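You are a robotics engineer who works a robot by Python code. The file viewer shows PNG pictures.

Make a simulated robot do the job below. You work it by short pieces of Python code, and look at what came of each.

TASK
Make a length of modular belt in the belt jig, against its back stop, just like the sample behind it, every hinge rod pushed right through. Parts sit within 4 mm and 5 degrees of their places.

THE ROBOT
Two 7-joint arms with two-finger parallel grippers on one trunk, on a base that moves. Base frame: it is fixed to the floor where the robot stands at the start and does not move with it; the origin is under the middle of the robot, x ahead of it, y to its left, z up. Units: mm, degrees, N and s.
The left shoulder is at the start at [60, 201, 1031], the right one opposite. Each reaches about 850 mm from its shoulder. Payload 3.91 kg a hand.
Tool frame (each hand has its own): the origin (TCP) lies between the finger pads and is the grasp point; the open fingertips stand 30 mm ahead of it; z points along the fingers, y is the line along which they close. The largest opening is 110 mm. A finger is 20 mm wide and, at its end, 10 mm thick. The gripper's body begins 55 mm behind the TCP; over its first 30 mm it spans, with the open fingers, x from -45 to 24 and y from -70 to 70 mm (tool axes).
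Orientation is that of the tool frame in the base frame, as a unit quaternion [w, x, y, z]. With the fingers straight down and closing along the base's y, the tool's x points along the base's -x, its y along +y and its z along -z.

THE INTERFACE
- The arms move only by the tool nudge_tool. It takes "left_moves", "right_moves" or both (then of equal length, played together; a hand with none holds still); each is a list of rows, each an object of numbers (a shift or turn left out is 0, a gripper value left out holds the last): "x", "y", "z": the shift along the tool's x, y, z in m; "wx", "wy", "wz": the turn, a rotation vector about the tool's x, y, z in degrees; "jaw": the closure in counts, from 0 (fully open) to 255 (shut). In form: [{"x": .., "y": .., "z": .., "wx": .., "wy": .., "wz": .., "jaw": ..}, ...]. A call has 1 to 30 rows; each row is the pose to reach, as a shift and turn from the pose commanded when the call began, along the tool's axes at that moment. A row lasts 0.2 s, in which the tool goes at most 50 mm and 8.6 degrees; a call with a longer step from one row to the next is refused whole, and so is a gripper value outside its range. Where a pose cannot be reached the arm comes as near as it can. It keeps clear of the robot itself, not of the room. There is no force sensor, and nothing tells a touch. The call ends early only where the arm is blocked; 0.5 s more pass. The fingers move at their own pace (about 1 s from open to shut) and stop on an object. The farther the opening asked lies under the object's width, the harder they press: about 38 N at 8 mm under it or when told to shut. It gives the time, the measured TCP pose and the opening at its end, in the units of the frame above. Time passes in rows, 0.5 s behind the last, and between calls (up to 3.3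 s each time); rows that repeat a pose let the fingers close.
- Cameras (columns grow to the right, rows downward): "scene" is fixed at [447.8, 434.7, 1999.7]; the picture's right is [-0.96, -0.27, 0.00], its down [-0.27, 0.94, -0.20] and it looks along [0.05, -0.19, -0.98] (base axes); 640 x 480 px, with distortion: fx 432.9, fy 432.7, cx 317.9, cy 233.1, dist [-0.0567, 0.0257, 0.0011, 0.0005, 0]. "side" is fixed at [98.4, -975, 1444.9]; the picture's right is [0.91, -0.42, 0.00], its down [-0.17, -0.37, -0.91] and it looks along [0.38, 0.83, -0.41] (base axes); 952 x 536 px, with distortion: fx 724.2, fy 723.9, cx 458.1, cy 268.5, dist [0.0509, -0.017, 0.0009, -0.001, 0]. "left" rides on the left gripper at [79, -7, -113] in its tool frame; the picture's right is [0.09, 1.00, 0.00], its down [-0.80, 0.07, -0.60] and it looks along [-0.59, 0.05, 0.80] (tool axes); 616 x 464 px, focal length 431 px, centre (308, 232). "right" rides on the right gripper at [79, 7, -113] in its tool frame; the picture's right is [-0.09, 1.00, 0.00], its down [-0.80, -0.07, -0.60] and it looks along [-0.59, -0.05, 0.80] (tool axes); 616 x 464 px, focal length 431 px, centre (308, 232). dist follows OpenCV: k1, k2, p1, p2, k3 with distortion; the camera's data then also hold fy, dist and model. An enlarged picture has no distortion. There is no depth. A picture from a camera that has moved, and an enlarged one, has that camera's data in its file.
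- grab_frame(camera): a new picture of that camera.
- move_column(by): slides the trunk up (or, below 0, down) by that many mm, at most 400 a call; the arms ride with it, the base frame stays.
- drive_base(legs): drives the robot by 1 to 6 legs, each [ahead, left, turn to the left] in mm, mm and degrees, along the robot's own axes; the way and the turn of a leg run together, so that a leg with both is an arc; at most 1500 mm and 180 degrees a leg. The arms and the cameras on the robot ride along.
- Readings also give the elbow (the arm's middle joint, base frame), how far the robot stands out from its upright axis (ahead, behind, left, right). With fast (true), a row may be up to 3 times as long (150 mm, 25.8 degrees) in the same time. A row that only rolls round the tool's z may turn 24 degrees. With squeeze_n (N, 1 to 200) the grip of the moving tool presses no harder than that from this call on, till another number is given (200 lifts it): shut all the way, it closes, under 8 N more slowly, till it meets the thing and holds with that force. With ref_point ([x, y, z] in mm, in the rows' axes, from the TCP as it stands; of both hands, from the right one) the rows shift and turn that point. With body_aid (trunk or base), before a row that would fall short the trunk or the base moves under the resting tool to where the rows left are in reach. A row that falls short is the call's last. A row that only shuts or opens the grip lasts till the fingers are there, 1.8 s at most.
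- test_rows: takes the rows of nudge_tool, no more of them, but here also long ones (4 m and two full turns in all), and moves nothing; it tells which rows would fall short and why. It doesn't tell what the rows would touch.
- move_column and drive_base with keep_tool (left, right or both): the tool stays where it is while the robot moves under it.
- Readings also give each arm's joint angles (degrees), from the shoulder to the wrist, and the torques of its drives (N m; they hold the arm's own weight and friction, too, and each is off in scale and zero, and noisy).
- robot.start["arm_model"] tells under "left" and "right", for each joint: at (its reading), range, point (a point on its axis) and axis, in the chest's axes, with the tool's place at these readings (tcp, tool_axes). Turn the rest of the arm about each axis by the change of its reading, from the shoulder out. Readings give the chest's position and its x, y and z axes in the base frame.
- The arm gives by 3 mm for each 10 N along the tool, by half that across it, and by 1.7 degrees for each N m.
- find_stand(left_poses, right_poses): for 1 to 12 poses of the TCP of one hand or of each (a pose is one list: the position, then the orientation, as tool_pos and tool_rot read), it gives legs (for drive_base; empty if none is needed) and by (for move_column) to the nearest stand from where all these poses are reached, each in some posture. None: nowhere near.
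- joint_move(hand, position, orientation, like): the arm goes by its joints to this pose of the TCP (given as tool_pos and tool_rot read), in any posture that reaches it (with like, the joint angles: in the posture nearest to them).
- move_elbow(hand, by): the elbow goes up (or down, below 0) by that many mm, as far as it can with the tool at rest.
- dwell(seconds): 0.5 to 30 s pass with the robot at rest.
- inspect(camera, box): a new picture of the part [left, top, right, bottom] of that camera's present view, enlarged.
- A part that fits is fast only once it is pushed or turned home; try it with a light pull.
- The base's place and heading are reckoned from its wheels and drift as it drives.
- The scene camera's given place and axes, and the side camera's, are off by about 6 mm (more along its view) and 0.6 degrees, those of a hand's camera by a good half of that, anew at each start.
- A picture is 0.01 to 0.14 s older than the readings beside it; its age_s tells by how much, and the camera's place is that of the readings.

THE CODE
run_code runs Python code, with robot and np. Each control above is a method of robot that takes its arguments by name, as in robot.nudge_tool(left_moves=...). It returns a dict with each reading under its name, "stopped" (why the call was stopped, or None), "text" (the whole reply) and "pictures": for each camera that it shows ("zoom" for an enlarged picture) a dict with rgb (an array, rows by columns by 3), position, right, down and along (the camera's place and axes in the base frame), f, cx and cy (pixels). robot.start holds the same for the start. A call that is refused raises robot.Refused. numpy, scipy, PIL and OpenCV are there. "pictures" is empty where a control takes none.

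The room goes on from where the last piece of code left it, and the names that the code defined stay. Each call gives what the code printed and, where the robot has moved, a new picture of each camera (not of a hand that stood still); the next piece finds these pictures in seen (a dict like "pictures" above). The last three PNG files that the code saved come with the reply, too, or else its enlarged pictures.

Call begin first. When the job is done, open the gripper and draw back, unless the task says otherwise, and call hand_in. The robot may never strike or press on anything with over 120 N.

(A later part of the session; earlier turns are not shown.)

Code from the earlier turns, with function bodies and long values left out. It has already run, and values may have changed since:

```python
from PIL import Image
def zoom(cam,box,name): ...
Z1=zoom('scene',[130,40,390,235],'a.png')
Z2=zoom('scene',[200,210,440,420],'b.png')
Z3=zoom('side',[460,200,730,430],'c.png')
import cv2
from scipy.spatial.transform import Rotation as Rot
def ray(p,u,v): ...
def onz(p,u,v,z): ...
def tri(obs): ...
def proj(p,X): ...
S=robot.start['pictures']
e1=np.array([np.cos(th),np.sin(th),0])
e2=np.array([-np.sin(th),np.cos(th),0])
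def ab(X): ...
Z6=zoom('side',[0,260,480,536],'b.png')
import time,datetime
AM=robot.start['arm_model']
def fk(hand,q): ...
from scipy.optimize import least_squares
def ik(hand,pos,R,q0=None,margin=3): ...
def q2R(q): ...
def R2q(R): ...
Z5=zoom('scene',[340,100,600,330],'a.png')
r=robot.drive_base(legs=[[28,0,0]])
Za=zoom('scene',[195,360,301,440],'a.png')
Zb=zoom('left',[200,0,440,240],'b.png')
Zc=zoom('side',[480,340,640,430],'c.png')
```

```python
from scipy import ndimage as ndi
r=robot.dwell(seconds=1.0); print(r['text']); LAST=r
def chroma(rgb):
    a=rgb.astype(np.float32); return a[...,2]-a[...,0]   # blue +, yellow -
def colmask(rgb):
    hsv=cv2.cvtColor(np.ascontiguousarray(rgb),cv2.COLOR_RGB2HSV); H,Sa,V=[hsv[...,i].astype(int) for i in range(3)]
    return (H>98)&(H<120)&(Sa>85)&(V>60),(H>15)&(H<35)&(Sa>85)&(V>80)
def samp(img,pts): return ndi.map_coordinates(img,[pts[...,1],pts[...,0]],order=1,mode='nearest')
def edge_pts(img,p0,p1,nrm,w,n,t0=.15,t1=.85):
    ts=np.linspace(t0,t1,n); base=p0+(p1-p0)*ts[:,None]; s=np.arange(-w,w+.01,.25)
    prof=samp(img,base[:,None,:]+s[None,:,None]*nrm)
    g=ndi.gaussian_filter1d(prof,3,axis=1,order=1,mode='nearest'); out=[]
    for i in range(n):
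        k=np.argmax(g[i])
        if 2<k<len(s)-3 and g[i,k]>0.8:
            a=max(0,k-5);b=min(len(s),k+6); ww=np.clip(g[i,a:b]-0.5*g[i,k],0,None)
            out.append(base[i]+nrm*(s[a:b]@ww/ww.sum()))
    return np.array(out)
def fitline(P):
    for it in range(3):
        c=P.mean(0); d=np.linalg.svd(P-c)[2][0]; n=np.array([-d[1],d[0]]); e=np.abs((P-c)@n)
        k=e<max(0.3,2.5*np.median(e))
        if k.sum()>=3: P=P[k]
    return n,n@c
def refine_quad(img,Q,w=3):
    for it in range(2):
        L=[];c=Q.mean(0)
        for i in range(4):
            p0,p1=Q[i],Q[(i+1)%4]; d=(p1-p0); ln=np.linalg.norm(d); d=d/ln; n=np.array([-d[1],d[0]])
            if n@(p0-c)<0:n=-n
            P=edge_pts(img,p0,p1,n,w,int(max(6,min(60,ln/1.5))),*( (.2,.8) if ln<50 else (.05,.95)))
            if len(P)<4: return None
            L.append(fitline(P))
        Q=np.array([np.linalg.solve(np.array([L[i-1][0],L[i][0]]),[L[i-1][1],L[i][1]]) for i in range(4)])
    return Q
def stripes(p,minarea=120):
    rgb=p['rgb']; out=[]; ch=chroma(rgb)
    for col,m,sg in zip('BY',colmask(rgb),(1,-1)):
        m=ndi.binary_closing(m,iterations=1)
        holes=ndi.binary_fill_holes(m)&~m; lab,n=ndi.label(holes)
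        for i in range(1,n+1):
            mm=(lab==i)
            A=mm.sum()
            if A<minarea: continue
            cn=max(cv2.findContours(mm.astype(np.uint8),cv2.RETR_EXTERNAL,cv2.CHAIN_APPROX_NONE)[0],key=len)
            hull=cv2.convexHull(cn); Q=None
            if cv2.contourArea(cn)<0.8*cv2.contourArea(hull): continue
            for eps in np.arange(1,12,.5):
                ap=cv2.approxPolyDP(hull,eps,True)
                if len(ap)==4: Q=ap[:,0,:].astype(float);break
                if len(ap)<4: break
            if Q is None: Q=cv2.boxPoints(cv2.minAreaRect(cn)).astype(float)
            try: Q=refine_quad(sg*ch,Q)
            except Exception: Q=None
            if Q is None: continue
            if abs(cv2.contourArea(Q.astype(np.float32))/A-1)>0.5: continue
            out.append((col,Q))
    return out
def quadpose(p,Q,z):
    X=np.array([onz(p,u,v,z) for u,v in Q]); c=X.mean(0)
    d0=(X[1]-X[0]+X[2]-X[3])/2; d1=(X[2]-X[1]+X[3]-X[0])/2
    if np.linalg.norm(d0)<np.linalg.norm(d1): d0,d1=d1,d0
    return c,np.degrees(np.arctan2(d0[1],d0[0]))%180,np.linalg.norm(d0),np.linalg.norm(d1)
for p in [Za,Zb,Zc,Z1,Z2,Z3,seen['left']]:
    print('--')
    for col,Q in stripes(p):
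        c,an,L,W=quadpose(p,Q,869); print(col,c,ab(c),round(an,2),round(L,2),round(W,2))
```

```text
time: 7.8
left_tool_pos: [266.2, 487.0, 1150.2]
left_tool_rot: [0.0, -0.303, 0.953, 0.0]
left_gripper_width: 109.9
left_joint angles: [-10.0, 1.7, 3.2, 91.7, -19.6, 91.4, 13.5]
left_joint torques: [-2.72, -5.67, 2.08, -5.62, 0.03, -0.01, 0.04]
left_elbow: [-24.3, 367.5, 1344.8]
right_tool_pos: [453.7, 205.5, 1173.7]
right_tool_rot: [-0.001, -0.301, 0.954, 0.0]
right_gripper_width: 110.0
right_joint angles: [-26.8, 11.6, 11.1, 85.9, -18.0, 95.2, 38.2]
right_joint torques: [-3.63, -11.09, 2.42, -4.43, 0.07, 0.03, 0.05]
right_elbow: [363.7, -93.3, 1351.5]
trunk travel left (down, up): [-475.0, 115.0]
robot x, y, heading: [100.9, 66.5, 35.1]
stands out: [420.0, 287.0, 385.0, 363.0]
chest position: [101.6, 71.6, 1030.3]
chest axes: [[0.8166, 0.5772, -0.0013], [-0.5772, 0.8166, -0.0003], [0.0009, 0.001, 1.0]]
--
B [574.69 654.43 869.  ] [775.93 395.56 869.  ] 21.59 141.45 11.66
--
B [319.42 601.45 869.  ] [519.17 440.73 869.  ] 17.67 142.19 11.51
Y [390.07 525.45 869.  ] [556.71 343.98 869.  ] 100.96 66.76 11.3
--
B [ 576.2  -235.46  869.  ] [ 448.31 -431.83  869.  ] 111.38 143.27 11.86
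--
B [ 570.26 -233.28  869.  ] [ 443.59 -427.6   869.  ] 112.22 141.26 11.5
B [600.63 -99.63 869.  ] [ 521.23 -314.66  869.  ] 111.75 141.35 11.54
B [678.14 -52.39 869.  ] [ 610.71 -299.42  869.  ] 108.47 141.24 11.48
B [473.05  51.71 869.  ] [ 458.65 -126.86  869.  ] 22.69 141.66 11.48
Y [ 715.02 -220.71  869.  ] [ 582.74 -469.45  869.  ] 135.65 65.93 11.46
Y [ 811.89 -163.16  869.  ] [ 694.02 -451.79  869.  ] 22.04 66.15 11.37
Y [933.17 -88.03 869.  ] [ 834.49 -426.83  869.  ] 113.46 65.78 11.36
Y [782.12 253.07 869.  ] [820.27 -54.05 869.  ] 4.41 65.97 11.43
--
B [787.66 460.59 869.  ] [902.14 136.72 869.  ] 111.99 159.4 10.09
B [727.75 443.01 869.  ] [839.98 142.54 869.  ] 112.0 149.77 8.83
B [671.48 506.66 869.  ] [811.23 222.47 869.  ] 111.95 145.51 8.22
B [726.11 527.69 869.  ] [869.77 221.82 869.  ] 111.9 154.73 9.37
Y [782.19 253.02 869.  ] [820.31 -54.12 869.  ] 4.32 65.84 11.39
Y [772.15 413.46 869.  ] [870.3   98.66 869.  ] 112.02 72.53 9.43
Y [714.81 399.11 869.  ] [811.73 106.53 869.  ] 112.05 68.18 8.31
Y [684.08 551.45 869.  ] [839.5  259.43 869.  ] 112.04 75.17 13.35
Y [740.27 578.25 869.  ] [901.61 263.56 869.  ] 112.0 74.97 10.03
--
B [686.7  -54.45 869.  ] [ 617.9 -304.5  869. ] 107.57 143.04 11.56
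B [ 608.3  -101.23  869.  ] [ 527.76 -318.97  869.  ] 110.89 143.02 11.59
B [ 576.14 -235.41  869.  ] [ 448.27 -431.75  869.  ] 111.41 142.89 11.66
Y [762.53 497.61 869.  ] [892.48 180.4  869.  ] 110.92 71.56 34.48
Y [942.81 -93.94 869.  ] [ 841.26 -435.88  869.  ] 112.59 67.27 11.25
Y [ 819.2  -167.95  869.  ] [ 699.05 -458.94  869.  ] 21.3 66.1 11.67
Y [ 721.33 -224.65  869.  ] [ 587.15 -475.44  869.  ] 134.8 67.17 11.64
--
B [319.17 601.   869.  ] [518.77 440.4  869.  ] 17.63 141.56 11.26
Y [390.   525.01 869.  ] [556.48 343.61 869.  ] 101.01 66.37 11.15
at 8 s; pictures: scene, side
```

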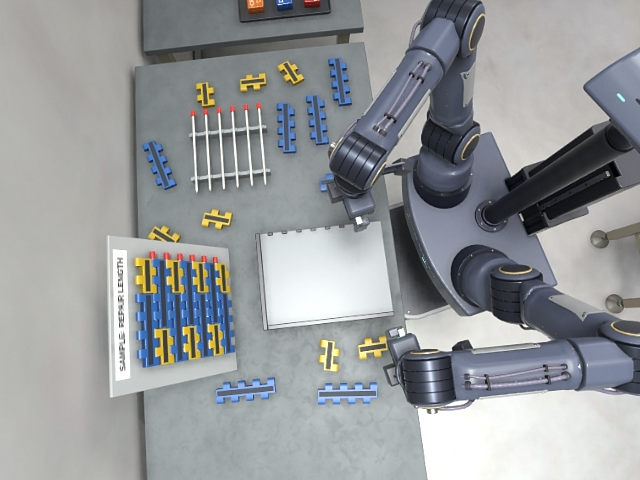

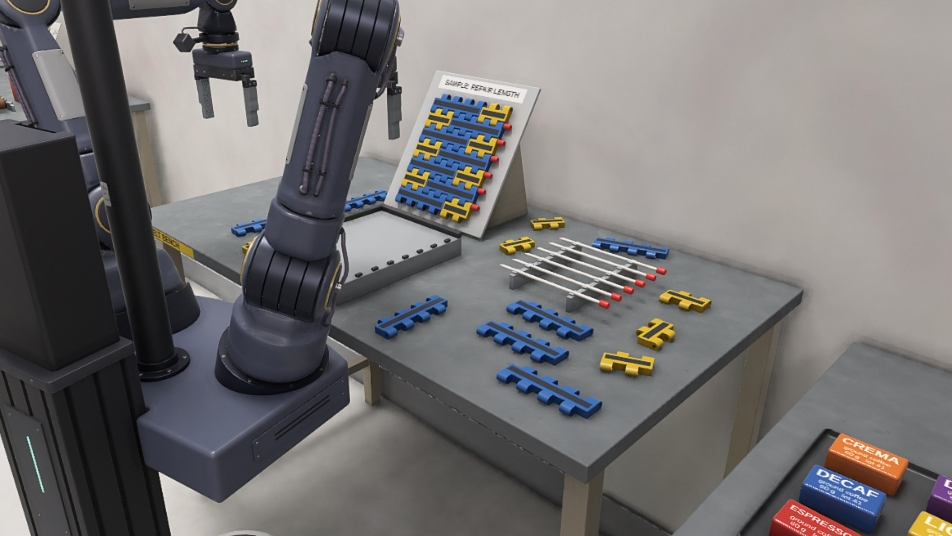

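```python
from scipy.spatial.transform import Slerp
TH=21.7
def W(a,b,z): return e1*a+e2*b+np.array([0,0,z],float)
def ori(yaw,tilt=0,roll=0):
    # yaw in table axes; tilt>0: fingers point ahead (camera behind); roll about tool x
    ps=np.radians(yaw+TH); f=np.array([np.cos(ps),np.sin(ps),0]); Zv=np.array([0,0,1.]); t=np.radians(tilt)
    R=np.array([-np.cos(t)*f-np.sin(t)*Zv,np.cross(Zv,f),np.sin(t)*f-np.cos(t)*Zv]).T
    return Rot.from_rotvec(-f*np.radians(roll)).as_matrix()@R
def pose(h): return np.array(LAST[h+'_tool_pos'],float),q2R(LAST[h+'_tool_rot'])
def mkrows(p0,R0,wps,step=40,rstep=7.5,jaw=None):
    rows=[];pa,Ra=p0,R0
    for pb,Rb in wps:
        rv=Rot.from_matrix(Ra.T@Rb).as_rotvec()
        n=max(1,int(np.ceil(max(np.linalg.norm(pb-pa)/step,np.degrees(np.linalg.norm(rv))/rstep))))
        for i in range(1,n+1):
            rows.append((pa+(pb-pa)*i/n,Ra@Rot.from_rotvec(rv*i/n).as_matrix()))
        pa,Ra=pb,Rb
    return rows
def rel(p0,R0,rows,jaw=None):
    out=[]
    for p,R in rows:
        d=R0.T@(p-p0)/1000; w=np.degrees(Rot.from_matrix(R0.T@R).as_rotvec())
        o=dict(x=float(d[0]),y=float(d[1]),z=float(d[2]),wx=float(w[0]),wy=float(w[1]),wz=float(w[2]))
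        if jaw is not None:o['jaw']=jaw
        out.append(o)
    return out
class Stop(Exception): pass
def nudge(h,rows,**kw):
    global LAST
    r=robot.nudge_tool(**{h+'_moves':rows},**kw); LAST=r
    if r['stopped']: print('STOPPED',r['stopped']); raise Stop(r['text'])
    return r
def path(h,wps,step=40,rstep=7.5,jaw=None,hold=1,**kw):
    p0,R0=pose(h); rows=mkrows(p0,R0,wps,step,rstep); rows+= [rows[-1]]*hold
    while rows:
        ch=rows[:22] if len(rows)>23 else rows; rows=rows[len(ch):]
        nudge(h,rel(p0,R0,ch,jaw),**kw); p0,R0=ch[-1]
    return perr(h,*wps[-1])
def perr(h,p,R):
    pm,Rm=pose(h); return ab(pm-p),np.degrees(Rot.from_matrix(Rm@R.T).as_rotvec())
def go(h,p,R,fix=0,tol=0.35,**kw):
    e=path(h,[(p,R)],**kw)
    for i in range(fix):
        if np.abs(e[0]).max()<tol and np.abs(e[1]).max()<0.25: break
        e=path(h,[(p,R)])
    return e
def test(h,wps):
    p0,R0=pose(h); r=robot.test_rows(**{h+'_moves':rel(p0,R0,wps)}); return r['text']
def jawc(w): return int(round(np.clip(255*(1-w/110),0,255)))
def st(h):
    p,R=pose(h); print(h,'abz',ab(p),'w',LAST[h+'_gripper_width'],'q',LAST[h+'_joint angles'],'elbow',ab(np.array(LAST[h+'_elbow'])),'chest z',LAST['chest position'][2])
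VIEWS=[]
def snap(h):
    r=robot.grab_frame(camera=h); p=r['pictures'][h]; s=stripes(p); VIEWS.append(dict(h=h,p=p,s=s,tool=pose(h))); return p,s
print(go('right',W(540,-260,1060),ori(0,0))); st('right')
print(LAST['pictures'].keys())
p,s=snap('right')
for col,Q in s: c,an,L,Wd=quadpose(p,Q,869); print(col,ab(c),an,L,Wd)
print(go('right',W(540,-260,1060),ori(0,0))); st('right')
```

```text
(array([ 0.11, -0.89,  1.  ]), array([-0.02,  0.11,  0.2 ]))
right abz [ 540.11 -260.89 1061.  ] w 110.0 q [1.3, -2.6, -15.2, 102.7, -20.7, 74.9, 1.5] elbow [ 237.72 -267.02 1347.8 ] chest z 1030.9
dict_keys([])
B [ 536.7  -306.62  869.  ] 112.56907090829128 139.66217691772226 11.203379449064888
B [ 624.61 -290.84  869.  ] 109.21736732556823 139.54989678795098 11.11907589109905
Y [ 599.24 -458.24  869.  ] 136.42304482395872 64.96505830951708 11.095773578582572
(array([0.28, 0.33, 0.1 ]), array([-0.02,  0.11,  0.2 ]))
right abz [ 540.28 -259.67 1060.1 ] w 110.0 q [1.2, -2.5, -15.1, 102.8, -20.7, 74.8, 1.7] elbow [ 238.39 -270.73 1347.5 ] chest z 1030.9
at 11 s; pictures: scene, right, side
```

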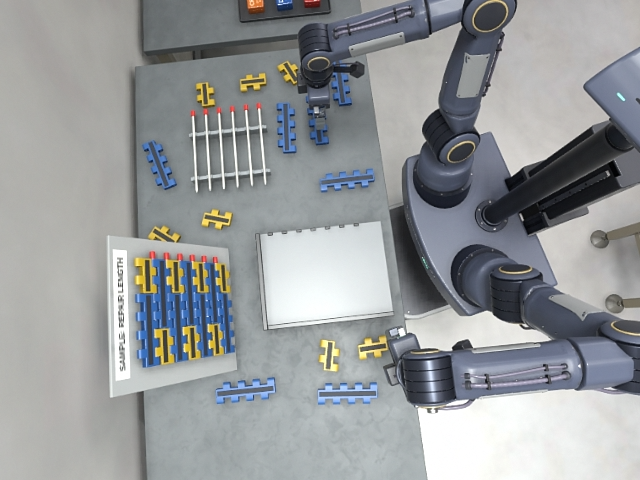

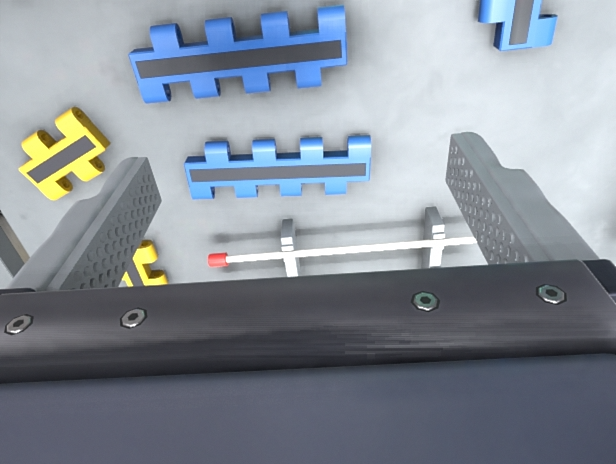

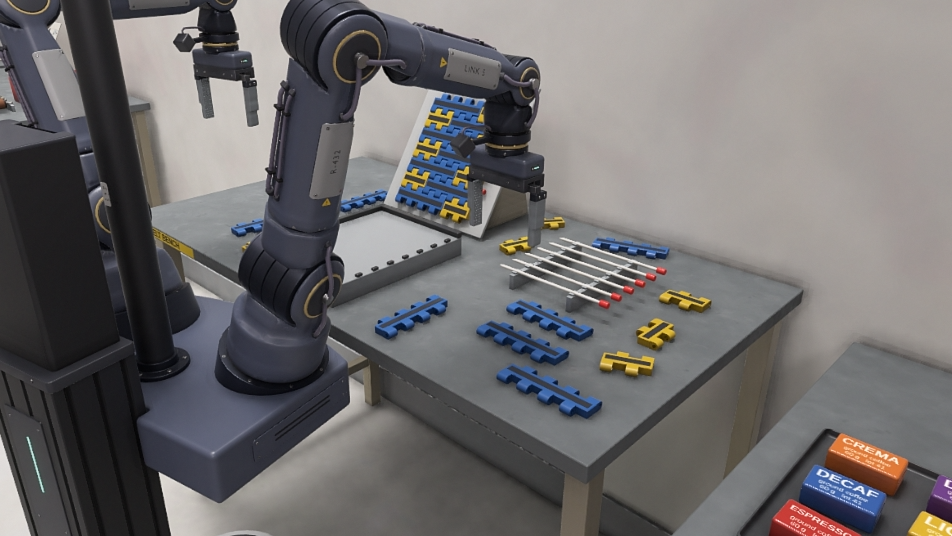

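```python
def look(h,tgt,yaw,tilt,dist,ang=22,roll=0):
    # pose so that tgt lies at 'ang' degrees from tool z as seen from the camera, at distance dist
    R=ori(yaw,tilt,roll); cam=np.array([79,0,-113.]); d=np.array([-np.sin(np.radians(ang)),0,np.cos(np.radians(ang))])
    return tgt-R@(cam+d*dist),R
plan=[((565,-305),0,0,260),((565,-305),0,20,280),((565,-305),45,0,260),((565,-320),90,0,270),((540,-340),90,20,300),((560,-380),45,10,360),((560,-400),0,0,340),((580,-420),-45,0,280),((520,-330),-80,0,300),((700,-440),-20,15,300),((500,-200),0,-10,380)]
for (a,b),yw,tl,ds in plan:
    p,R=look('right',W(a,b,869),yw,tl,ds)
    assert p[2]>965,p
    t=test('right',[(p,R)])
    try:
        e=go('right',p,R,hold=2)
    except Stop as ex: print(ex); break
    pc,s=snap('right'); print(ab(p),yw,tl,e,len(s),LAST['right_joint angles'])
print(t)
```

```text
[ 546.6  -305.    997.07] 0 0 (array([-0.92,  0.78,  0.33]), array([ 0.02, -0.11, -0.38])) 2 [7.9, 3.1, -21.6, 105.8, -18.3, 62.2, -8.2]
[ 490.53 -305.    997.91] 0 20 (array([ 0.43, -0.16, -0.51]), array([ 0.32, -0.23, -0.  ])) 2 [9.6, -18.1, -23.6, 126.4, -23.1, 41.6, -10.7]
[ 551.99 -318.01  997.07] 45 0 (array([-0.65,  0.13,  2.33]), array([-0.44,  0.26,  0.04])) 1 [2.9, 4.9, -29.2, 103.1, -16.8, 63.0, -56.9]
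[ 565.   -342.14 1006.34] 90 0 (array([ 1.64, -1.1 , -2.54]), array([0.22, 0.13, 0.22])) 2 [8.9, 7.3, -26.9, 97.6, -14.1, 64.7, -107.3]
[ 540.   -427.86 1012.78] 90 20 (array([-0.04,  2.14,  0.62]), array([ 0.01, -0.12,  0.12])) 2 [30.5, 15.6, -32.1, 80.5, 12.2, 83.4, -140.0]
[ 493.99 -446.01 1076.73] 45 10 (array([-1.18, -1.63,  0.67]), array([ 0.09, -0.11, -0.06])) 3 [23.1, -1.5, -34.3, 87.2, -1.3, 76.9, -90.3]
[ 511.63 -400.   1071.24] 0 0 (array([0.78, 0.53, 0.16]), array([-0.38,  0.16, -0.14])) 2 [18.2, -2.3, -23.4, 92.5, -16.6, 76.5, -25.9]
[ 561.69 -401.69 1015.61] -45 0 (array([1.38, 0.25, 0.29]), array([ 0.2 , -0.16, -0.35])) 2 [19.1, 8.9, -25.8, 90.3, -11.0, 67.7, 17.6]
[ 514.2  -297.13 1034.16] -80 0 (array([-2.01, -1.2 ,  0.24]), array([-0.11, -0.2 ,  0.3 ])) 0 [7.6, -5.8, -17.4, 108.5, -21.5, 69.3, 74.6]
[ 629.53 -414.35 1019.89] -20 15 (array([ 0.43, -1.01, -0.79]), array([0.08, 0.18, 0.28])) 2 [20.9, 11.5, -22.3, 88.0, -9.2, 53.4, -6.9]
[ 479.17 -200.   1115.69] 0 -10 (array([-0.19,  3.47, -0.49]), array([-0.16, -0.22, -0.17])) 1 [-1.7, -7.1, -2.4, 102.2, -18.1, 94.4, 15.0]
every row is in reach
at 30 s; pictures: scene, right, side
```

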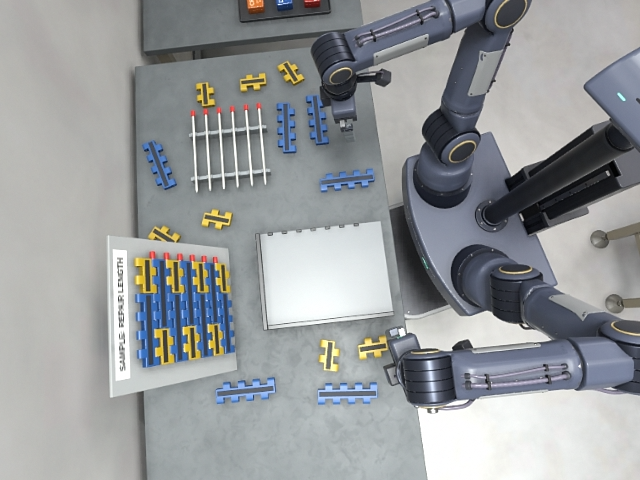

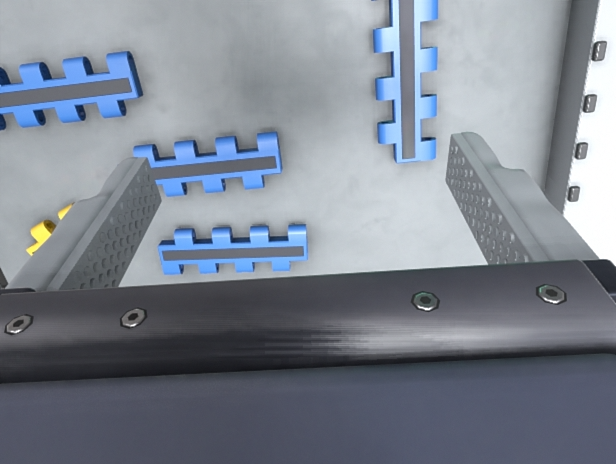

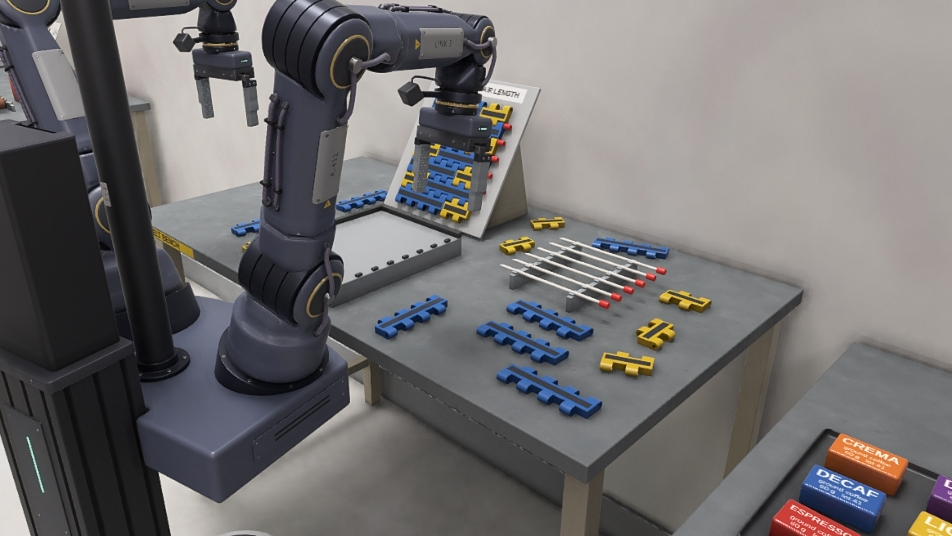

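```python
plan=[((510,370),0,0,340),((530,370),0,20,300),((500,330),0,0,260),((520,380),45,0,300),((500,370),90,0,300),((500,370),90,15,330),((520,360),30,0,360),((520,380),-45,0,300),((500,380),-80,0,300),((500,370),-80,15,340),((760,400),0,15,360),((520,370),0,0,380)]
for (a,b),yw,tl,ds in plan:
    p,R=look('left',W(a,b,869),yw,tl,ds)
    assert p[2]>965,p
    t=test('left',[(p,R)])
    if 'every row' not in t: print(ab(p),yw,t); continue
    try:
        e=go('left',p,R,hold=3)
    except Stop as ex: print(ex); break
    pc,s=snap('left'); print(ab(p),yw,tl,e,len(s),LAST['left_joint angles'])
```

```text
[ 461.63  370.   1071.24] 0 0 (array([-0.8 ,  0.46,  0.46]), array([-0.2 , -0.16, -0.02])) 2 [-5.4, 8.9, 0.5, 96.9, -20.4, 77.2, -2.5]
[ 442.14  370.   1012.78] 0 20 (array([ 0.88, -0.74,  0.52]), array([ 0.1 ,  0.33, -0.02])) 1 [-1.2, -1.7, -2.5, 120.1, -21.0, 43.1, -5.2]
[481.6  330.   997.07] 0 0 (array([-1.14,  0.79,  0.03]), array([ 0.  ,  0.  , -0.02])) 1 [-7.0, 16.5, 1.4, 104.4, -22.6, 63.9, 5.8]
[ 496.4   356.4  1034.16] 45 0 (array([ 1.03,  0.8 , -0.86]), array([-0.1 , -0.06,  0.3 ])) 2 [-10.8, 16.5, -5.3, 95.7, -19.4, 71.0, 44.4]
[ 500.    336.62 1034.16] 90 0 (array([-0.29, -1.54, -0.66]), array([ 0. ,  0. , -0.1])) 2 [-18.3, 17.1, -10.7, 96.6, -17.8, 70.2, 90.9]
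[ 500.    276.96 1043.85] 90 15 (array([0.38, 1.14, 0.75]), array([ 0.23, -0.03,  0.07])) 3 [-32.6, 20.6, -9.3, 98.8, -31.2, 74.8, 111.5]
[ 471.63  332.07 1089.79] 30 0 (array([-0.53,  1.16,  1.11]), array([-0.1 , -0.05, -0.26])) 2 [-16.6, 10.0, -4.5, 94.9, -19.0, 80.2, 32.5]
[ 496.4   403.6  1034.16] -45 0 (array([-0.24, -1.46, -0.36]), array([0.16, 0.2 , 0.12])) 2 [-1.0, 16.8, -0.7, 92.6, -21.3, 72.0, -51.2]
[ 494.2   412.87 1034.16] -80 0 (array([-0.5 ,  0.15,  0.44]), array([-0.41, -0.03, -0.11])) 2 [4.4, 16.6, 3.8, 91.7, -21.9, 72.7, -87.6]
[ 482.8   467.56 1051.83] -80 15 (array([ 0.78,  0.62, -0.53]), array([ 0.15, -0.07,  0.18])) 2 [17.0, 17.8, 2.8, 81.4, -6.1, 80.3, -106.8]
[ 648.9   400.   1067.81] 0 15 (array([-0.6 , -0.93, -0.61]), array([0.13, 0.17, 0.06])) 1 [-10.2, 32.5, -10.0, 66.7, -12.4, 67.3, -10.4]
[ 456.65  370.   1108.33] 0 0 (array([ 0.4 , -0.4 ,  0.47]), array([-0.16, -0.38, -0.14])) 2 [-17.1, 7.2, -10.4, 92.5, -18.5, 82.9, -4.3]
at 53 s; pictures: scene, left, side
```

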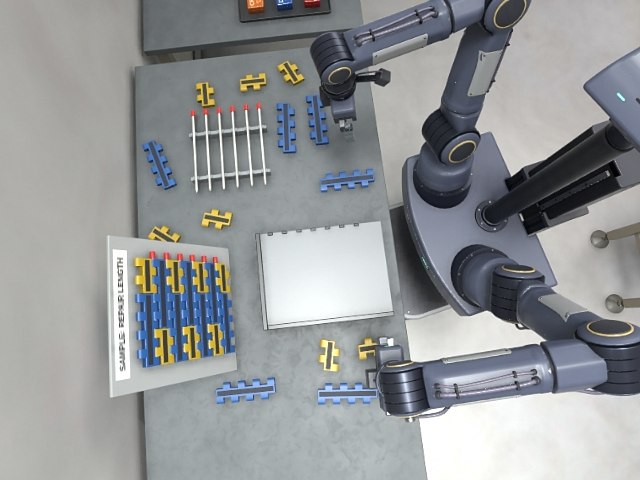

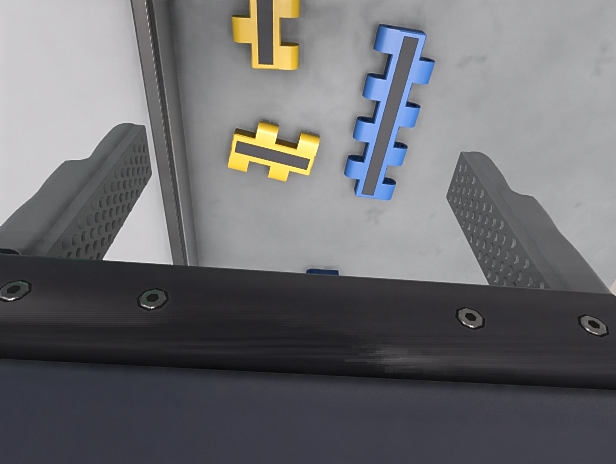

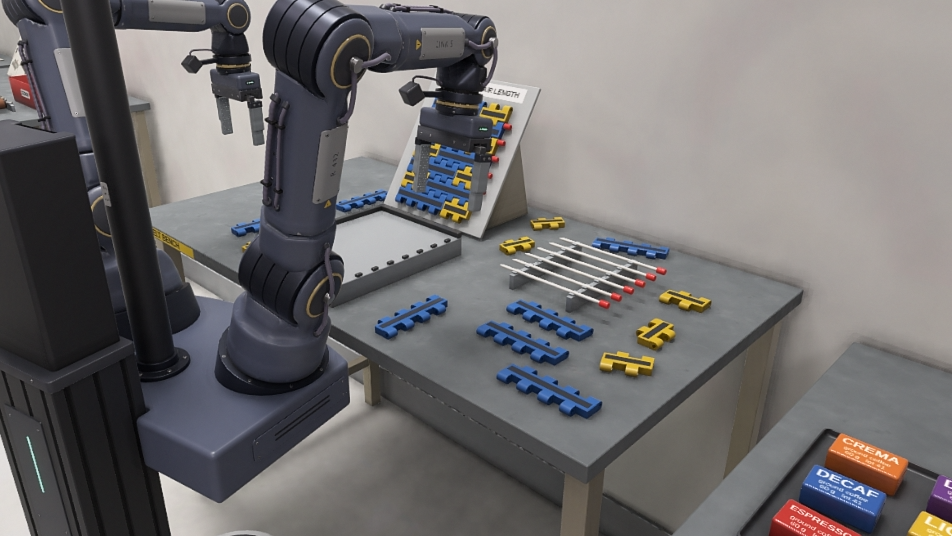

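```python
MOD0=dict(B1=(970,-224),B2=(610,-299),B3=(521,-314),B4=(443,-427),B5=(458,-127),B6=(776,395),B7=(523,426),Y1=(834,-427),Y2=(694,-452),Y3=(583,-470),Y4=(820,-54),Y5=(967,-22),Y6=(558,330),Y7=(445,322))
def zoomat(cam,X,k=6,name=None):
    base=S[cam]; u,v=proj(base,X)[0]; Hh,Ww=base['rgb'].shape[:2]; w,h=Ww/k,Hh/k
    l=int(np.clip(round(u-w/2),0,Ww-w)); t=int(np.clip(round(v-h/2),0,Hh-h))
    p=robot.inspect(camera=cam,box=[l,t,int(l+w),int(t+h)])['pictures']['zoom']
    if name: Image.fromarray(p['rgb']).save(name)
    return p
FIX=[]
for n,(a,b) in MOD0.items():
    for cam in ['scene','side']:
        p=zoomat(cam,W(a,b,869)); FIX.append(dict(h=cam,p=p,s=stripes(p,400)))
def camR(p): 
    R=np.array([p['right'],p['down'],p['along']],float).T; U,_,Vt=np.linalg.svd(R); return U@Vt
for v in VIEWS[:4]+VIEWS[-3:]:
    tp,tR=v['tool']; print(v['h'],tR.T@(v['p']['position']-tp),np.degrees(Rot.from_matrix(tR.T@camR(v['p'])).as_rotvec()))
OBS=[]
for vi,v in enumerate(VIEWS+FIX):
    for col,Q in v['s']:
        c,an,L,Wd=quadpose(v['p'],Q,869); A=ab(c)
        n=min([k for k in MOD0 if k[0]==col],key=lambda k:np.hypot(*(A[:2]-MOD0[k])))
        if np.hypot(*(A[:2]-MOD0[n]))<35 and abs(L-(141 if col=='B' else 66))<5 and abs(Wd-11.4)<1.2: OBS.append((vi,n,Q,c,an))
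from collections import Counter
print(Counter(((VIEWS+FIX)[o[0]]['h'],o[1]) for o in OBS))
```

```text
right [  78.03    7.29 -113.24] [-27.57 -30.09  91.51]
right [  78.73    7.26 -112.16] [-27.64 -30.11  91.51]
right [  77.18    6.11 -112.49] [-27.58 -30.18  91.35]
right [  79.06    4.77 -110.4 ] [-27.64 -30.07  91.43]
left [  77.74   -8.27 -112.09] [-29.4  -27.02  81.88]
left [  78.35   -6.28 -112.74] [-29.42 -26.92  81.88]
left [  79.05   -5.34 -112.18] [-29.59 -26.89  81.86]
Counter({('left', 'Y6'): 9, ('right', 'B2'): 8, ('right', 'B3'): 7, ('left', 'B7'): 7, ('left', 'Y7'): 5, ('right', 'Y3'): 4, ('side', 'Y2'): 3, ('right', 'Y2'): 2, ('scene', 'B3'): 2, ('scene', 'B2'): 2, ('side', 'B2'): 2, ('side', 'B3'): 2, ('scene', 'Y1'): 2, ('side', 'Y1'): 2, ('scene', 'Y3'): 2, ('scene', 'Y2'): 2, ('side', 'Y3'): 2, ('side', 'Y5'): 2, ('side', 'Y4'): 2, ('right', 'Y1'): 1, ('left', 'B6'): 1, ('scene', 'B1'): 1, ('side', 'B1'): 1, ('side', 'B4'): 1, ('scene', 'B5'): 1, ('side', 'B5'): 1, ('scene', 'B6'): 1, ('side', 'B6'): 1, ('scene', 'Y4'): 1})
at 53 s; pictures: 123_zoom.png, 124_zoom.png, 125_zoom.png
```

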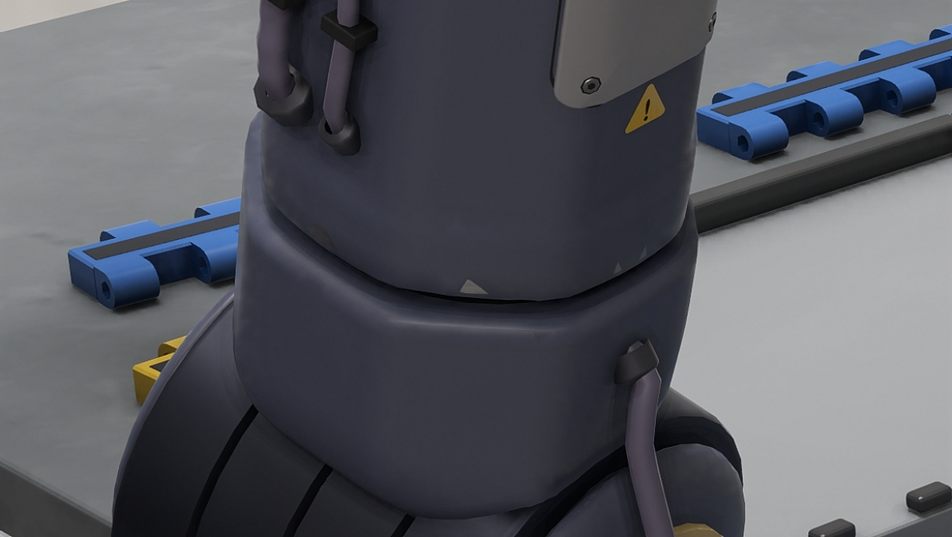

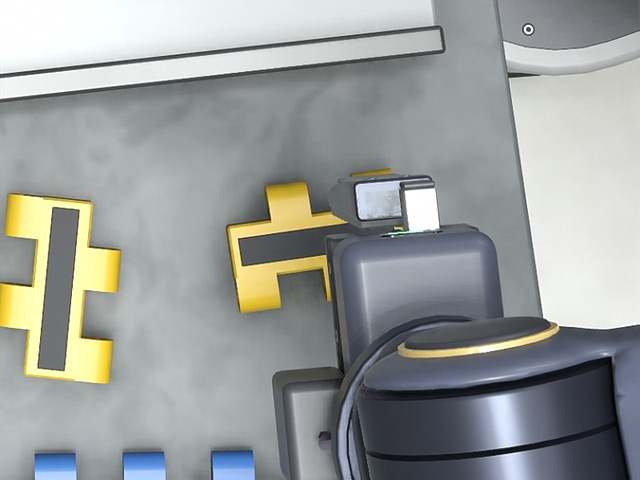

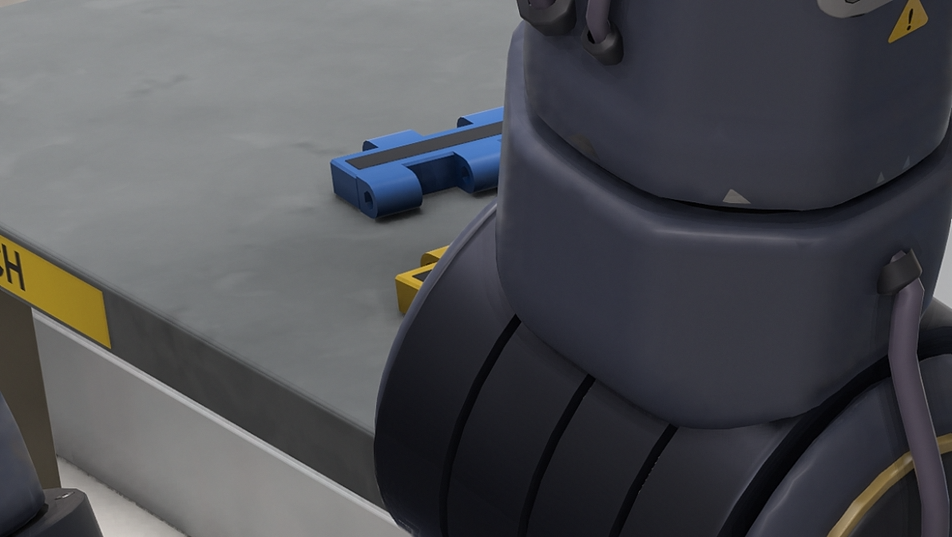

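```python
def colmask(rgb):
    a=rgb.astype(int); R_,G_,B_=a[...,0],a[...,1],a[...,2]
    return (B_-R_>40)&(G_>R_+8),(R_-B_>50)&(G_-B_>35)
ALL=VIEWS+FIX
for v in ALL: v['s']=stripes(v['p'],120 if v['h'] in('left','right') else 400)
OBS=[]
for vi,v in enumerate(ALL):
    for col,Q in v['s']:
        c,an,L,Wd=quadpose(v['p'],Q,869); A=ab(c)
        n=min([k for k in MOD0 if k[0]==col],key=lambda k:np.hypot(*(A[:2]-MOD0[k])))
        if np.hypot(*(A[:2]-MOD0[n]))<35 and abs(L-(141 if col=='B' else 66))<5 and abs(Wd-11.4)<1.2: OBS.append((vi,n,Q,c,an))
print(Counter((ALL[o[0]]['h'],o[1]) for o in OBS))
names=sorted(MOD0); init={}
for vi,n,Q,c,an in OBS:
    if n not in init or ALL[vi]['h']=='scene': init[n]=(c[0],c[1],an)
def corners(x,y,an,z,L,Wd):
    d=np.array([np.cos(np.radians(an)),np.sin(np.radians(an)),0]);n=np.array([-d[1],d[0],0]);c=np.array([x,y,z])
    return np.array([c+d*L/2*i+n*Wd/2*j for i,j in[(1,1),(-1,1),(-1,-1),(1,-1)]])
# corner order
OB=[]
for vi,n,Q,c,an in OBS:
    X=np.array([onz(ALL[vi]['p'],u,v,869) for u,v in Q]); C=corners(c[0],c[1],init[n][2],869,141 if n[0]=='B' else 66,11.4)
    idx=[int(np.argmin(np.linalg.norm(X-k,axis=1))) for k in C]
    if len(set(idx))==4: OB.append((vi,n,Q[idx]))
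NOM={}
for h in['left','right']:
    Rs=[v['tool'][1].T@camR(v['p']) for v in VIEWS if v['h']==h]; ts=[v['tool'][1].T@(v['p']['position']-v['tool'][0]) for v in VIEWS if v['h']==h]
    NOM[h]=(np.mean(ts,0),Rot.from_matrix(np.array(Rs)).mean().as_matrix()); print(h,NOM[h][0],np.std(ts,0),np.degrees(np.std([Rot.from_matrix(r@NOM[h][1].T).as_rotvec() for r in Rs],0)))
def pj(p,o,R,X):
    Y=(X-o)@R; return np.stack([p['f']*Y[:,0]/Y[:,2]+p['cx'],p['f']*Y[:,1]/Y[:,2]+p['cy']],1)
rv=lambda w:Rot.from_rotvec(np.radians(w)).as_matrix()
NV=len(VIEWS); cams=['scene','side','left','right']
def unpack(x):
    return dict(zip(cams,x[:24].reshape(4,6))),x[24:28],dict(zip(names,x[28:28+42].reshape(14,3))),x[70:70+6*NV].reshape(NV,6),x[-4:]
def campose(vi,cc,dv):
    v=ALL[vi];h=v['h'];c=cc[h]
    if h in('scene','side'): return v['p']['position']+c[:3],rv(c[3:])@camR(v['p'])
    tp,tR=v['tool'];tp=tp+dv[vi,:3];tR=rv(dv[vi,3:])@tR
    return tp+tR@(NOM[h][0]+c[:3]),tR@rv(c[3:])@NOM[h][1]
def res(x,split=False):
    cc,g,M,dv,bias=unpack(x);r=[];cp={}
    for vi,n,Q in OB:
        if vi not in cp: cp[vi]=campose(vi,cc,dv)
        bb=bias[cams.index(ALL[vi]['h'])]
        r.append((pj(ALL[vi]['p'],*cp[vi],corners(*M[n],g[0],(g[1] if n[0]=='B' else g[2])+bb,g[3]+bb))-Q).ravel()/0.3)
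    pr=[(dv[:,:3]/0.6).ravel(),(dv[:,3:]/0.08).ravel(),bias/0.2]
    for vi,v in enumerate(VIEWS):
        tp,tR=v['tool'];h=v['h'];tp=tp+dv[vi,:3];tR=rv(dv[vi,3:])@tR
        pr.append((tp+tR@NOM[h][0]-v['p']['position'])/0.6); pr.append(np.degrees(Rot.from_matrix(tR@NOM[h][1]@camR(v['p']).T).as_rotvec())/0.08)
    for h in cams: pr.append(cc[h]/(np.array([20,20,10,1,1,2.]) if h[0]=='s' else np.array([3,3,3,.4,.4,.4])))
    if split: return r
    return np.concatenate(r+pr)
x0=np.r_[np.zeros(24),869,141.4,66,11.4,np.array([init[n] for n in names]).ravel(),np.zeros(6*NV),np.zeros(4)]
t=time.time(); sol=least_squares(res,x0,loss='soft_l1',f_scale=2,x_scale='jac',max_nfev=25); print(time.time()-t,sol.cost)
CC,G,M,dv,bias=unpack(sol.x); sd=unpack(np.sqrt(np.diag(np.linalg.inv(sol.jac.T@sol.jac))))
for h in cams: print(h,CC[h],sd[0][h])
print(G,sd[1],bias); print(dv.std(0)); print(dv)
rr=res(sol.x,True)
for h in cams: print(h,np.sqrt(np.mean([ (r*0.3)**2 for r,o in zip(rr,OB) if ALL[o[0]]['h']==h])))
for n in names: print(n,ab(np.r_[M[n][:2],0]),M[n][2]-TH)
Image.fromarray(seen['scene']['rgb']).resize((64,48)).save('a.png')
```

```text
Counter({('left', 'Y6'): 11, ('right', 'B2'): 8, ('left', 'B7'): 7, ('right', 'B3'): 6, ('left', 'Y7'): 5, ('right', 'Y3'): 4, ('right', 'Y2'): 3, ('side', 'Y2'): 3, ('scene', 'B3'): 2, ('scene', 'B2'): 2, ('side', 'B2'): 2, ('side', 'B3'): 2, ('scene', 'Y1'): 2, ('side', 'Y1'): 2, ('scene', 'Y3'): 2, ('scene', 'Y2'): 2, ('side', 'Y5'): 2, ('side', 'Y4'): 2, ('scene', 'Y6'): 2, ('left', 'B6'): 1, ('scene', 'B1'): 1, ('side', 'B1'): 1, ('side', 'B4'): 1, ('scene', 'B5'): 1, ('side', 'B5'): 1, ('scene', 'B6'): 1, ('side', 'B6'): 1, ('scene', 'B7'): 1, ('side', 'Y3'): 1, ('scene', 'Y4'): 1})
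left [  78.76   -6.52 -113.01] [0.54 1.08 0.82] [0.08 0.1  0.04]
right [  78.41    6.75 -112.54] [0.89 0.97 0.87] [0.05 0.08 0.07]
71.87001919746399 4911.876732188628
scene [ 0.08  0.71  1.46  0.03 -0.01 -0.04] [2.2  1.71 2.44 0.06 0.1  0.17]
side [-3.05  1.3  -0.36 -0.04  0.    0.29] [4.37 2.19 1.97 0.04 0.02 0.17]
left [-0.72 -2.3  -0.48  0.39 -0.11  1.47] [1.21 1.22 1.77 0.13 0.13 0.19]
right [ 6.03  0.04 -3.92  0.02  0.51  0.79] [1.69 1.28 1.75 0.09 0.12 0.18]
[868.72 141.77  66.62  11.39] [1.77 0.32 0.21 0.16] [ 0.27  0.62 -0.11 -0.9 ]
[7.56 3.15 1.67 0.38 0.56 0.14]
[[ -3.04  -6.6    0.88  -0.14   0.16  -0.08]
 [ -4.6   -7.08   0.57   0.06   0.03  -0.  ]
 [ -4.4   -5.3    4.38  -0.59  -0.5   -0.21]
 [-10.41  -2.27  -2.02  -0.02   0.48   0.04]
 [-20.21  -5.38   2.07  -0.29   1.08   0.11]
 [-21.59  -3.91   2.6    0.11   0.6    0.11]
 [-13.    -0.89   2.88   0.1    0.56   0.09]
 [ -4.86  -4.09   0.77  -0.4    0.44   0.  ]
 [ -2.56 -13.13   0.38  -0.93   0.15  -0.48]
 [  0.2    1.08  -0.18  -0.06  -0.08  -0.07]
 [ -2.7  -11.36  -0.2   -0.13   0.14  -0.1 ]
 [ -1.08  -5.06  -0.59  -0.15   0.09  -0.15]
 [  1.84  -3.28  -0.24  -0.24  -0.16   0.01]
 [  3.19  -3.9    1.6   -0.14  -0.38   0.04]
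 [  2.07  -5.68   0.37  -0.09  -0.24  -0.07]
 [ -3.55  -7.43   0.14  -0.21   0.39   0.08]
 [ -7.75  -6.27  -1.2   -1.62   0.67  -0.08]
 [ -9.43  -7.1   -1.2   -0.76   0.58   0.01]
 [ -2.18  -5.86  -0.85  -0.07   0.42   0.11]
 [  7.74  -5.07   0.55  -0.57  -0.66  -0.26]
 [  8.65  -9.2    1.21  -0.68  -1.23  -0.26]
 [  7.02  -9.15   4.84  -0.56  -1.21  -0.1 ]
 [  2.5   -8.72   0.75  -0.37  -0.32  -0.07]
 [  1.54  -2.11  -1.16  -0.17  -0.16  -0.03]]
scene 1.3381657787223176
side 2.6321916266220406
left 1.1209699781020337
right 0.7960186990728724
B1 [ 975.48 -228.13    0.  ] 107.97874495153447
B2 [ 610.75 -299.19    0.  ] 86.6786591414584
B3 [ 521.49 -313.68    0.  ] 89.96338432691054
B4 [ 442.49 -426.78    0.  ] 90.24279545473271
B5 [ 458.77 -125.2     0.  ] 0.6246751030256732
B6 [777.03 396.64   0.  ] -0.17143887940212466
B7 [523.17 429.8    0.  ] -5.5131048022863745
Y1 [ 834.89 -428.85    0.  ] 91.49410761430019
Y2 [ 694.02 -452.4     0.  ] -0.2492645409327352
Y3 [ 582.83 -468.92    0.  ] 113.88915214643195
Y4 [822.32 -53.58   0.  ] -17.43522077319766
Y5 [972.26 -16.82   0.  ] 142.5381776163374
Y6 [558.71 332.67   0.  ] 78.0628397922517
Y7 [446.97 328.22   0.  ] 0.8306220049082924
at 53 s; pictures: a.png
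```

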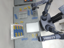

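```python
def GN(f,x,its=5,robust=None,eps=1e-3):
    x=x.copy()
    for it in range(its):
        r=f(x); J=np.array([(f(x+eps*np.eye(len(x))[i])-r)/eps for i in range(len(x))]).T
        w=np.ones(len(r)) if (robust is None or it<2) else 1/np.sqrt(1+(r/robust)**2)
        dx=np.linalg.lstsq(J*w[:,None],-r*w,rcond=None)[0]; x+=dx
        if np.abs(dx).max()<2e-3: break
    Jw=J*w[:,None]
    return x,np.sqrt(np.diag(np.linalg.pinv(Jw.T@Jw))),f(x)
xs,sds,rf=GN(res,x0,6,robust=2.5)
CC,G,M,dv,bias=unpack(xs); sd=unpack(sds)
for h in cams: print(h,CC[h],sd[0][h])
print(G,sd[1],bias); print(dv.std(0)); print(dv)
rr=res(xs,True)
for h in cams: print(h,np.sqrt(np.mean([ (r*0.3)**2 for r,o in zip(rr,OB) if ALL[o[0]]['h']==h])))
for n in names: print(n,ab(np.r_[M[n][:2],0]),M[n][2]-TH)
```

```text
scene [-10.58  12.91  11.48   0.32  -0.6    1.15] [0.71 0.5  0.88 0.02 0.03 0.02]
side [23.98 -0.9   5.8  -0.34 -0.09  1.53] [0.62 0.58 0.83 0.01 0.01 0.03]
left [-4.41  0.62  0.   -0.32 -0.19 -0.19] [0.4  0.47 0.8  0.07 0.07 0.05]
right [-0.17  2.34 -4.3  -0.03 -0.17 -0.46] [0.35 0.36 0.78 0.05 0.06 0.04]
[864.94 143.72  67.61  11.66] [0.73 0.13 0.12 0.11] [ 0.16  0.33 -0.15 -0.34]
[0.39 0.67 0.51 0.04 0.06 0.04]
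[[-0.32  0.21  0.51 -0.03  0.05 -0.04]
 [ 0.53  0.28 -0.63  0.01 -0.   -0.01]
 [ 1.08 -0.25  0.24 -0.07 -0.02  0.06]
 [ 0.58 -0.19 -1.06  0.03  0.04  0.07]
 [-0.36  0.42  0.69 -0.02 -0.03  0.03]
 [ 0.32 -1.21  0.44  0.01  0.01  0.  ]
 [ 0.03 -0.    0.4   0.01  0.04 -0.01]
 [ 0.13  0.08 -0.27 -0.02 -0.05 -0.05]
 [ 0.26 -0.68 -0.35 -0.02  0.01  0.09]
 [ 0.2   1.08 -0.18 -0.05 -0.08 -0.07]
 [-0.18  1.48  0.14  0.02  0.1  -0.02]
 [-0.19 -1.01  0.14 -0.02 -0.02 -0.05]
 [ 0.08 -0.12  0.18  0.02  0.11  0.05]
 [-0.34  0.73  0.55  0.09 -0.07  0.  ]
 [ 0.36 -0.67 -0.3   0.   -0.13 -0.01]
 [-0.02 -0.57  0.73 -0.03  0.05 -0.01]
 [-0.39  0.16  0.97  0.04 -0.06  0.04]
 [-0.75 -0.04  0.14  0.02 -0.06 -0.03]
 [ 0.07 -1.04 -0.42 -0.03  0.09  0.03]
 [-0.19 -0.26 -0.76 -0.03  0.06  0.01]
 [-0.01  0.33 -0.3   0.09 -0.02  0.  ]
 [-0.29 -1.01  0.09 -0.04 -0.02 -0.06]
 [ 0.36  0.24  0.23 -0.01 -0.03 -0.02]
 [-0.4   0.67 -0.73  0.05 -0.   -0.01]]
scene 0.1894780035712296
side 0.16259345110541817
left 0.21498782289008986
right 0.24627923311387437
B1 [ 998.71 -210.09    0.  ] 109.19175220260733
B2 [ 630.25 -288.36    0.  ] 87.89896102914727
B3 [ 539.92 -305.17    0.  ] 91.20370954082911
B4 [ 463.73 -420.48    0.  ] 91.65817418799769
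B5 [ 472.84 -115.88    0.  ] 1.9464241908702
B6 [784.4  419.58   0.  ] 1.162646295050493
B7 [526.04 447.04   0.  ] -3.8580222221751512
Y1 [ 860.16 -414.46    0.  ] 92.86445063081797
Y2 [ 717.97 -441.42    0.  ] 1.016153535441493
Y3 [ 605.37 -460.85    0.  ] 115.10057356580482
Y4 [838.43 -35.91   0.  ] -16.26430076734238
Y5 [985.89   0.84   0.  ] 144.26402802679817
Y6 [564.2  349.17   0.  ] 79.35245973216995
Y7 [450.68 338.89   0.  ] 3.04354481341543
at 53 s; pictures: none, as the robot has not moved
```

```python
def cal(p,h,tool=None):
    q=dict(p); c=CC[h]
    if h in('scene','side'): o,R=p['position']+c[:3],rv(c[3:])@camR(p)
    else:
        tR=camR(p)@NOM[h][1].T; tp=p['position']-tR@NOM[h][0]
        if tool=='read':
            tp2,tR2=pose(h); tp=(tp+tp2)/2; tR=Rot.from_matrix(np.array([tR,tR2])).mean().as_matrix()
        elif tool is not None: tp,tR=tool
        o,R=tp+tR@(NOM[h][0]+c[:3]),tR@rv(c[3:])@NOM[h][1]; q['tool']=(tp,tR)
    q['position']=o;q['right'],q['down'],q['along']=R.T; return q
SC={c:cal(S[c],c) for c in['scene','side']}
def zc(cam,X,k=6,name=None):
    base=SC[cam]; u,v=proj(base,X)[0]; Hh,Ww=base['rgb'].shape[:2]; w,h=Ww/k,Hh/k
    l=int(np.clip(round(u-w/2),0,Ww-w)); t=int(np.clip(round(v-h/2),0,Hh-h))
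    p=robot.inspect(camera=cam,box=[l,t,int(l+w),int(t+h)])['pictures']['zoom']
    if name: Image.fromarray(p['rgb']).save(name)
    return cal(p,cam)
def rect(p,o,du,dv_,ur,vr,s=8,grid=5,lab=True):
    # image of the plane o+u*du+v*dv_, u to the right, v up
    us=np.arange(ur[0],ur[1],1/s); vs=np.arange(vr[1],vr[0],-1/s); U,V=np.meshgrid(us,vs)
    X=o+U.reshape(-1,1)*du+V.reshape(-1,1)*dv_; uv=proj(p,X).reshape(U.shape+(2,)).astype(np.float32)
    im=cv2.remap(np.ascontiguousarray(p['rgb']),uv[...,0],uv[...,1],cv2.INTER_CUBIC)
    if grid:
        ov=im.copy()
        for u in np.arange(np.ceil(ur[0]/grid)*grid,ur[1],grid):
            x=int(round((u-ur[0])*s)); cv2.line(ov,(x,0),(x,im.shape[0]),(255,0,0),1)
        for v in np.arange(np.ceil(vr[0]/grid)*grid,vr[1],grid):
            y=int(round((vr[1]-v)*s)); cv2.line(ov,(0,y),(im.shape[1],y),(255,0,0),1)
        im=cv2.addWeighted(ov,.3,im,.7,0)
        for u in np.arange(np.ceil(ur[0]/grid/2)*grid*2,ur[1],grid*2): cv2.putText(im,'%g'%u,(int((u-ur[0])*s)+1,11),0,.38,(200,0,0),1,cv2.LINE_AA)
        for v in np.arange(np.ceil(vr[0]/grid/2)*grid*2,vr[1],grid*2): cv2.putText(im,'%g'%v,(1,int((vr[1]-v)*s)-2),0,.38,(200,0,0),1,cv2.LINE_AA)
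    return im
def save(im,n): Image.fromarray(im).save(n)
ZT=G[0]
def mframe(n):
    x,y,an=M[n]; d=np.array([np.cos(np.radians(an)),np.sin(np.radians(an)),0]); return np.array([x,y,ZT]),d,np.array([-d[1],d[0],0])
c,d,n=mframe('B5'); p=zc('scene',c); save(rect(p,c,d,n,(-82,82),(-35,35),s=7),'a.png')
c,d,n=mframe('B4'); p=zc('side',c); UP=np.array([0,0,1.])
save(rect(p,c-d*74.8,-n,UP,(-35,35),(-25,8),s=14,grid=2),'b.png')
c,d,n=mframe('B3'); v=VIEWS[1]; p=cal(v['p'],'right',(v['tool'][0]+dv[1,:3],rv(dv[1,3:])@v['tool'][1])); save(rect(p,c,d,n,(-82,82),(-35,35),s=7),'c.png')
```

```text
at 53 s; pictures: a.png, b.png, c.png
```

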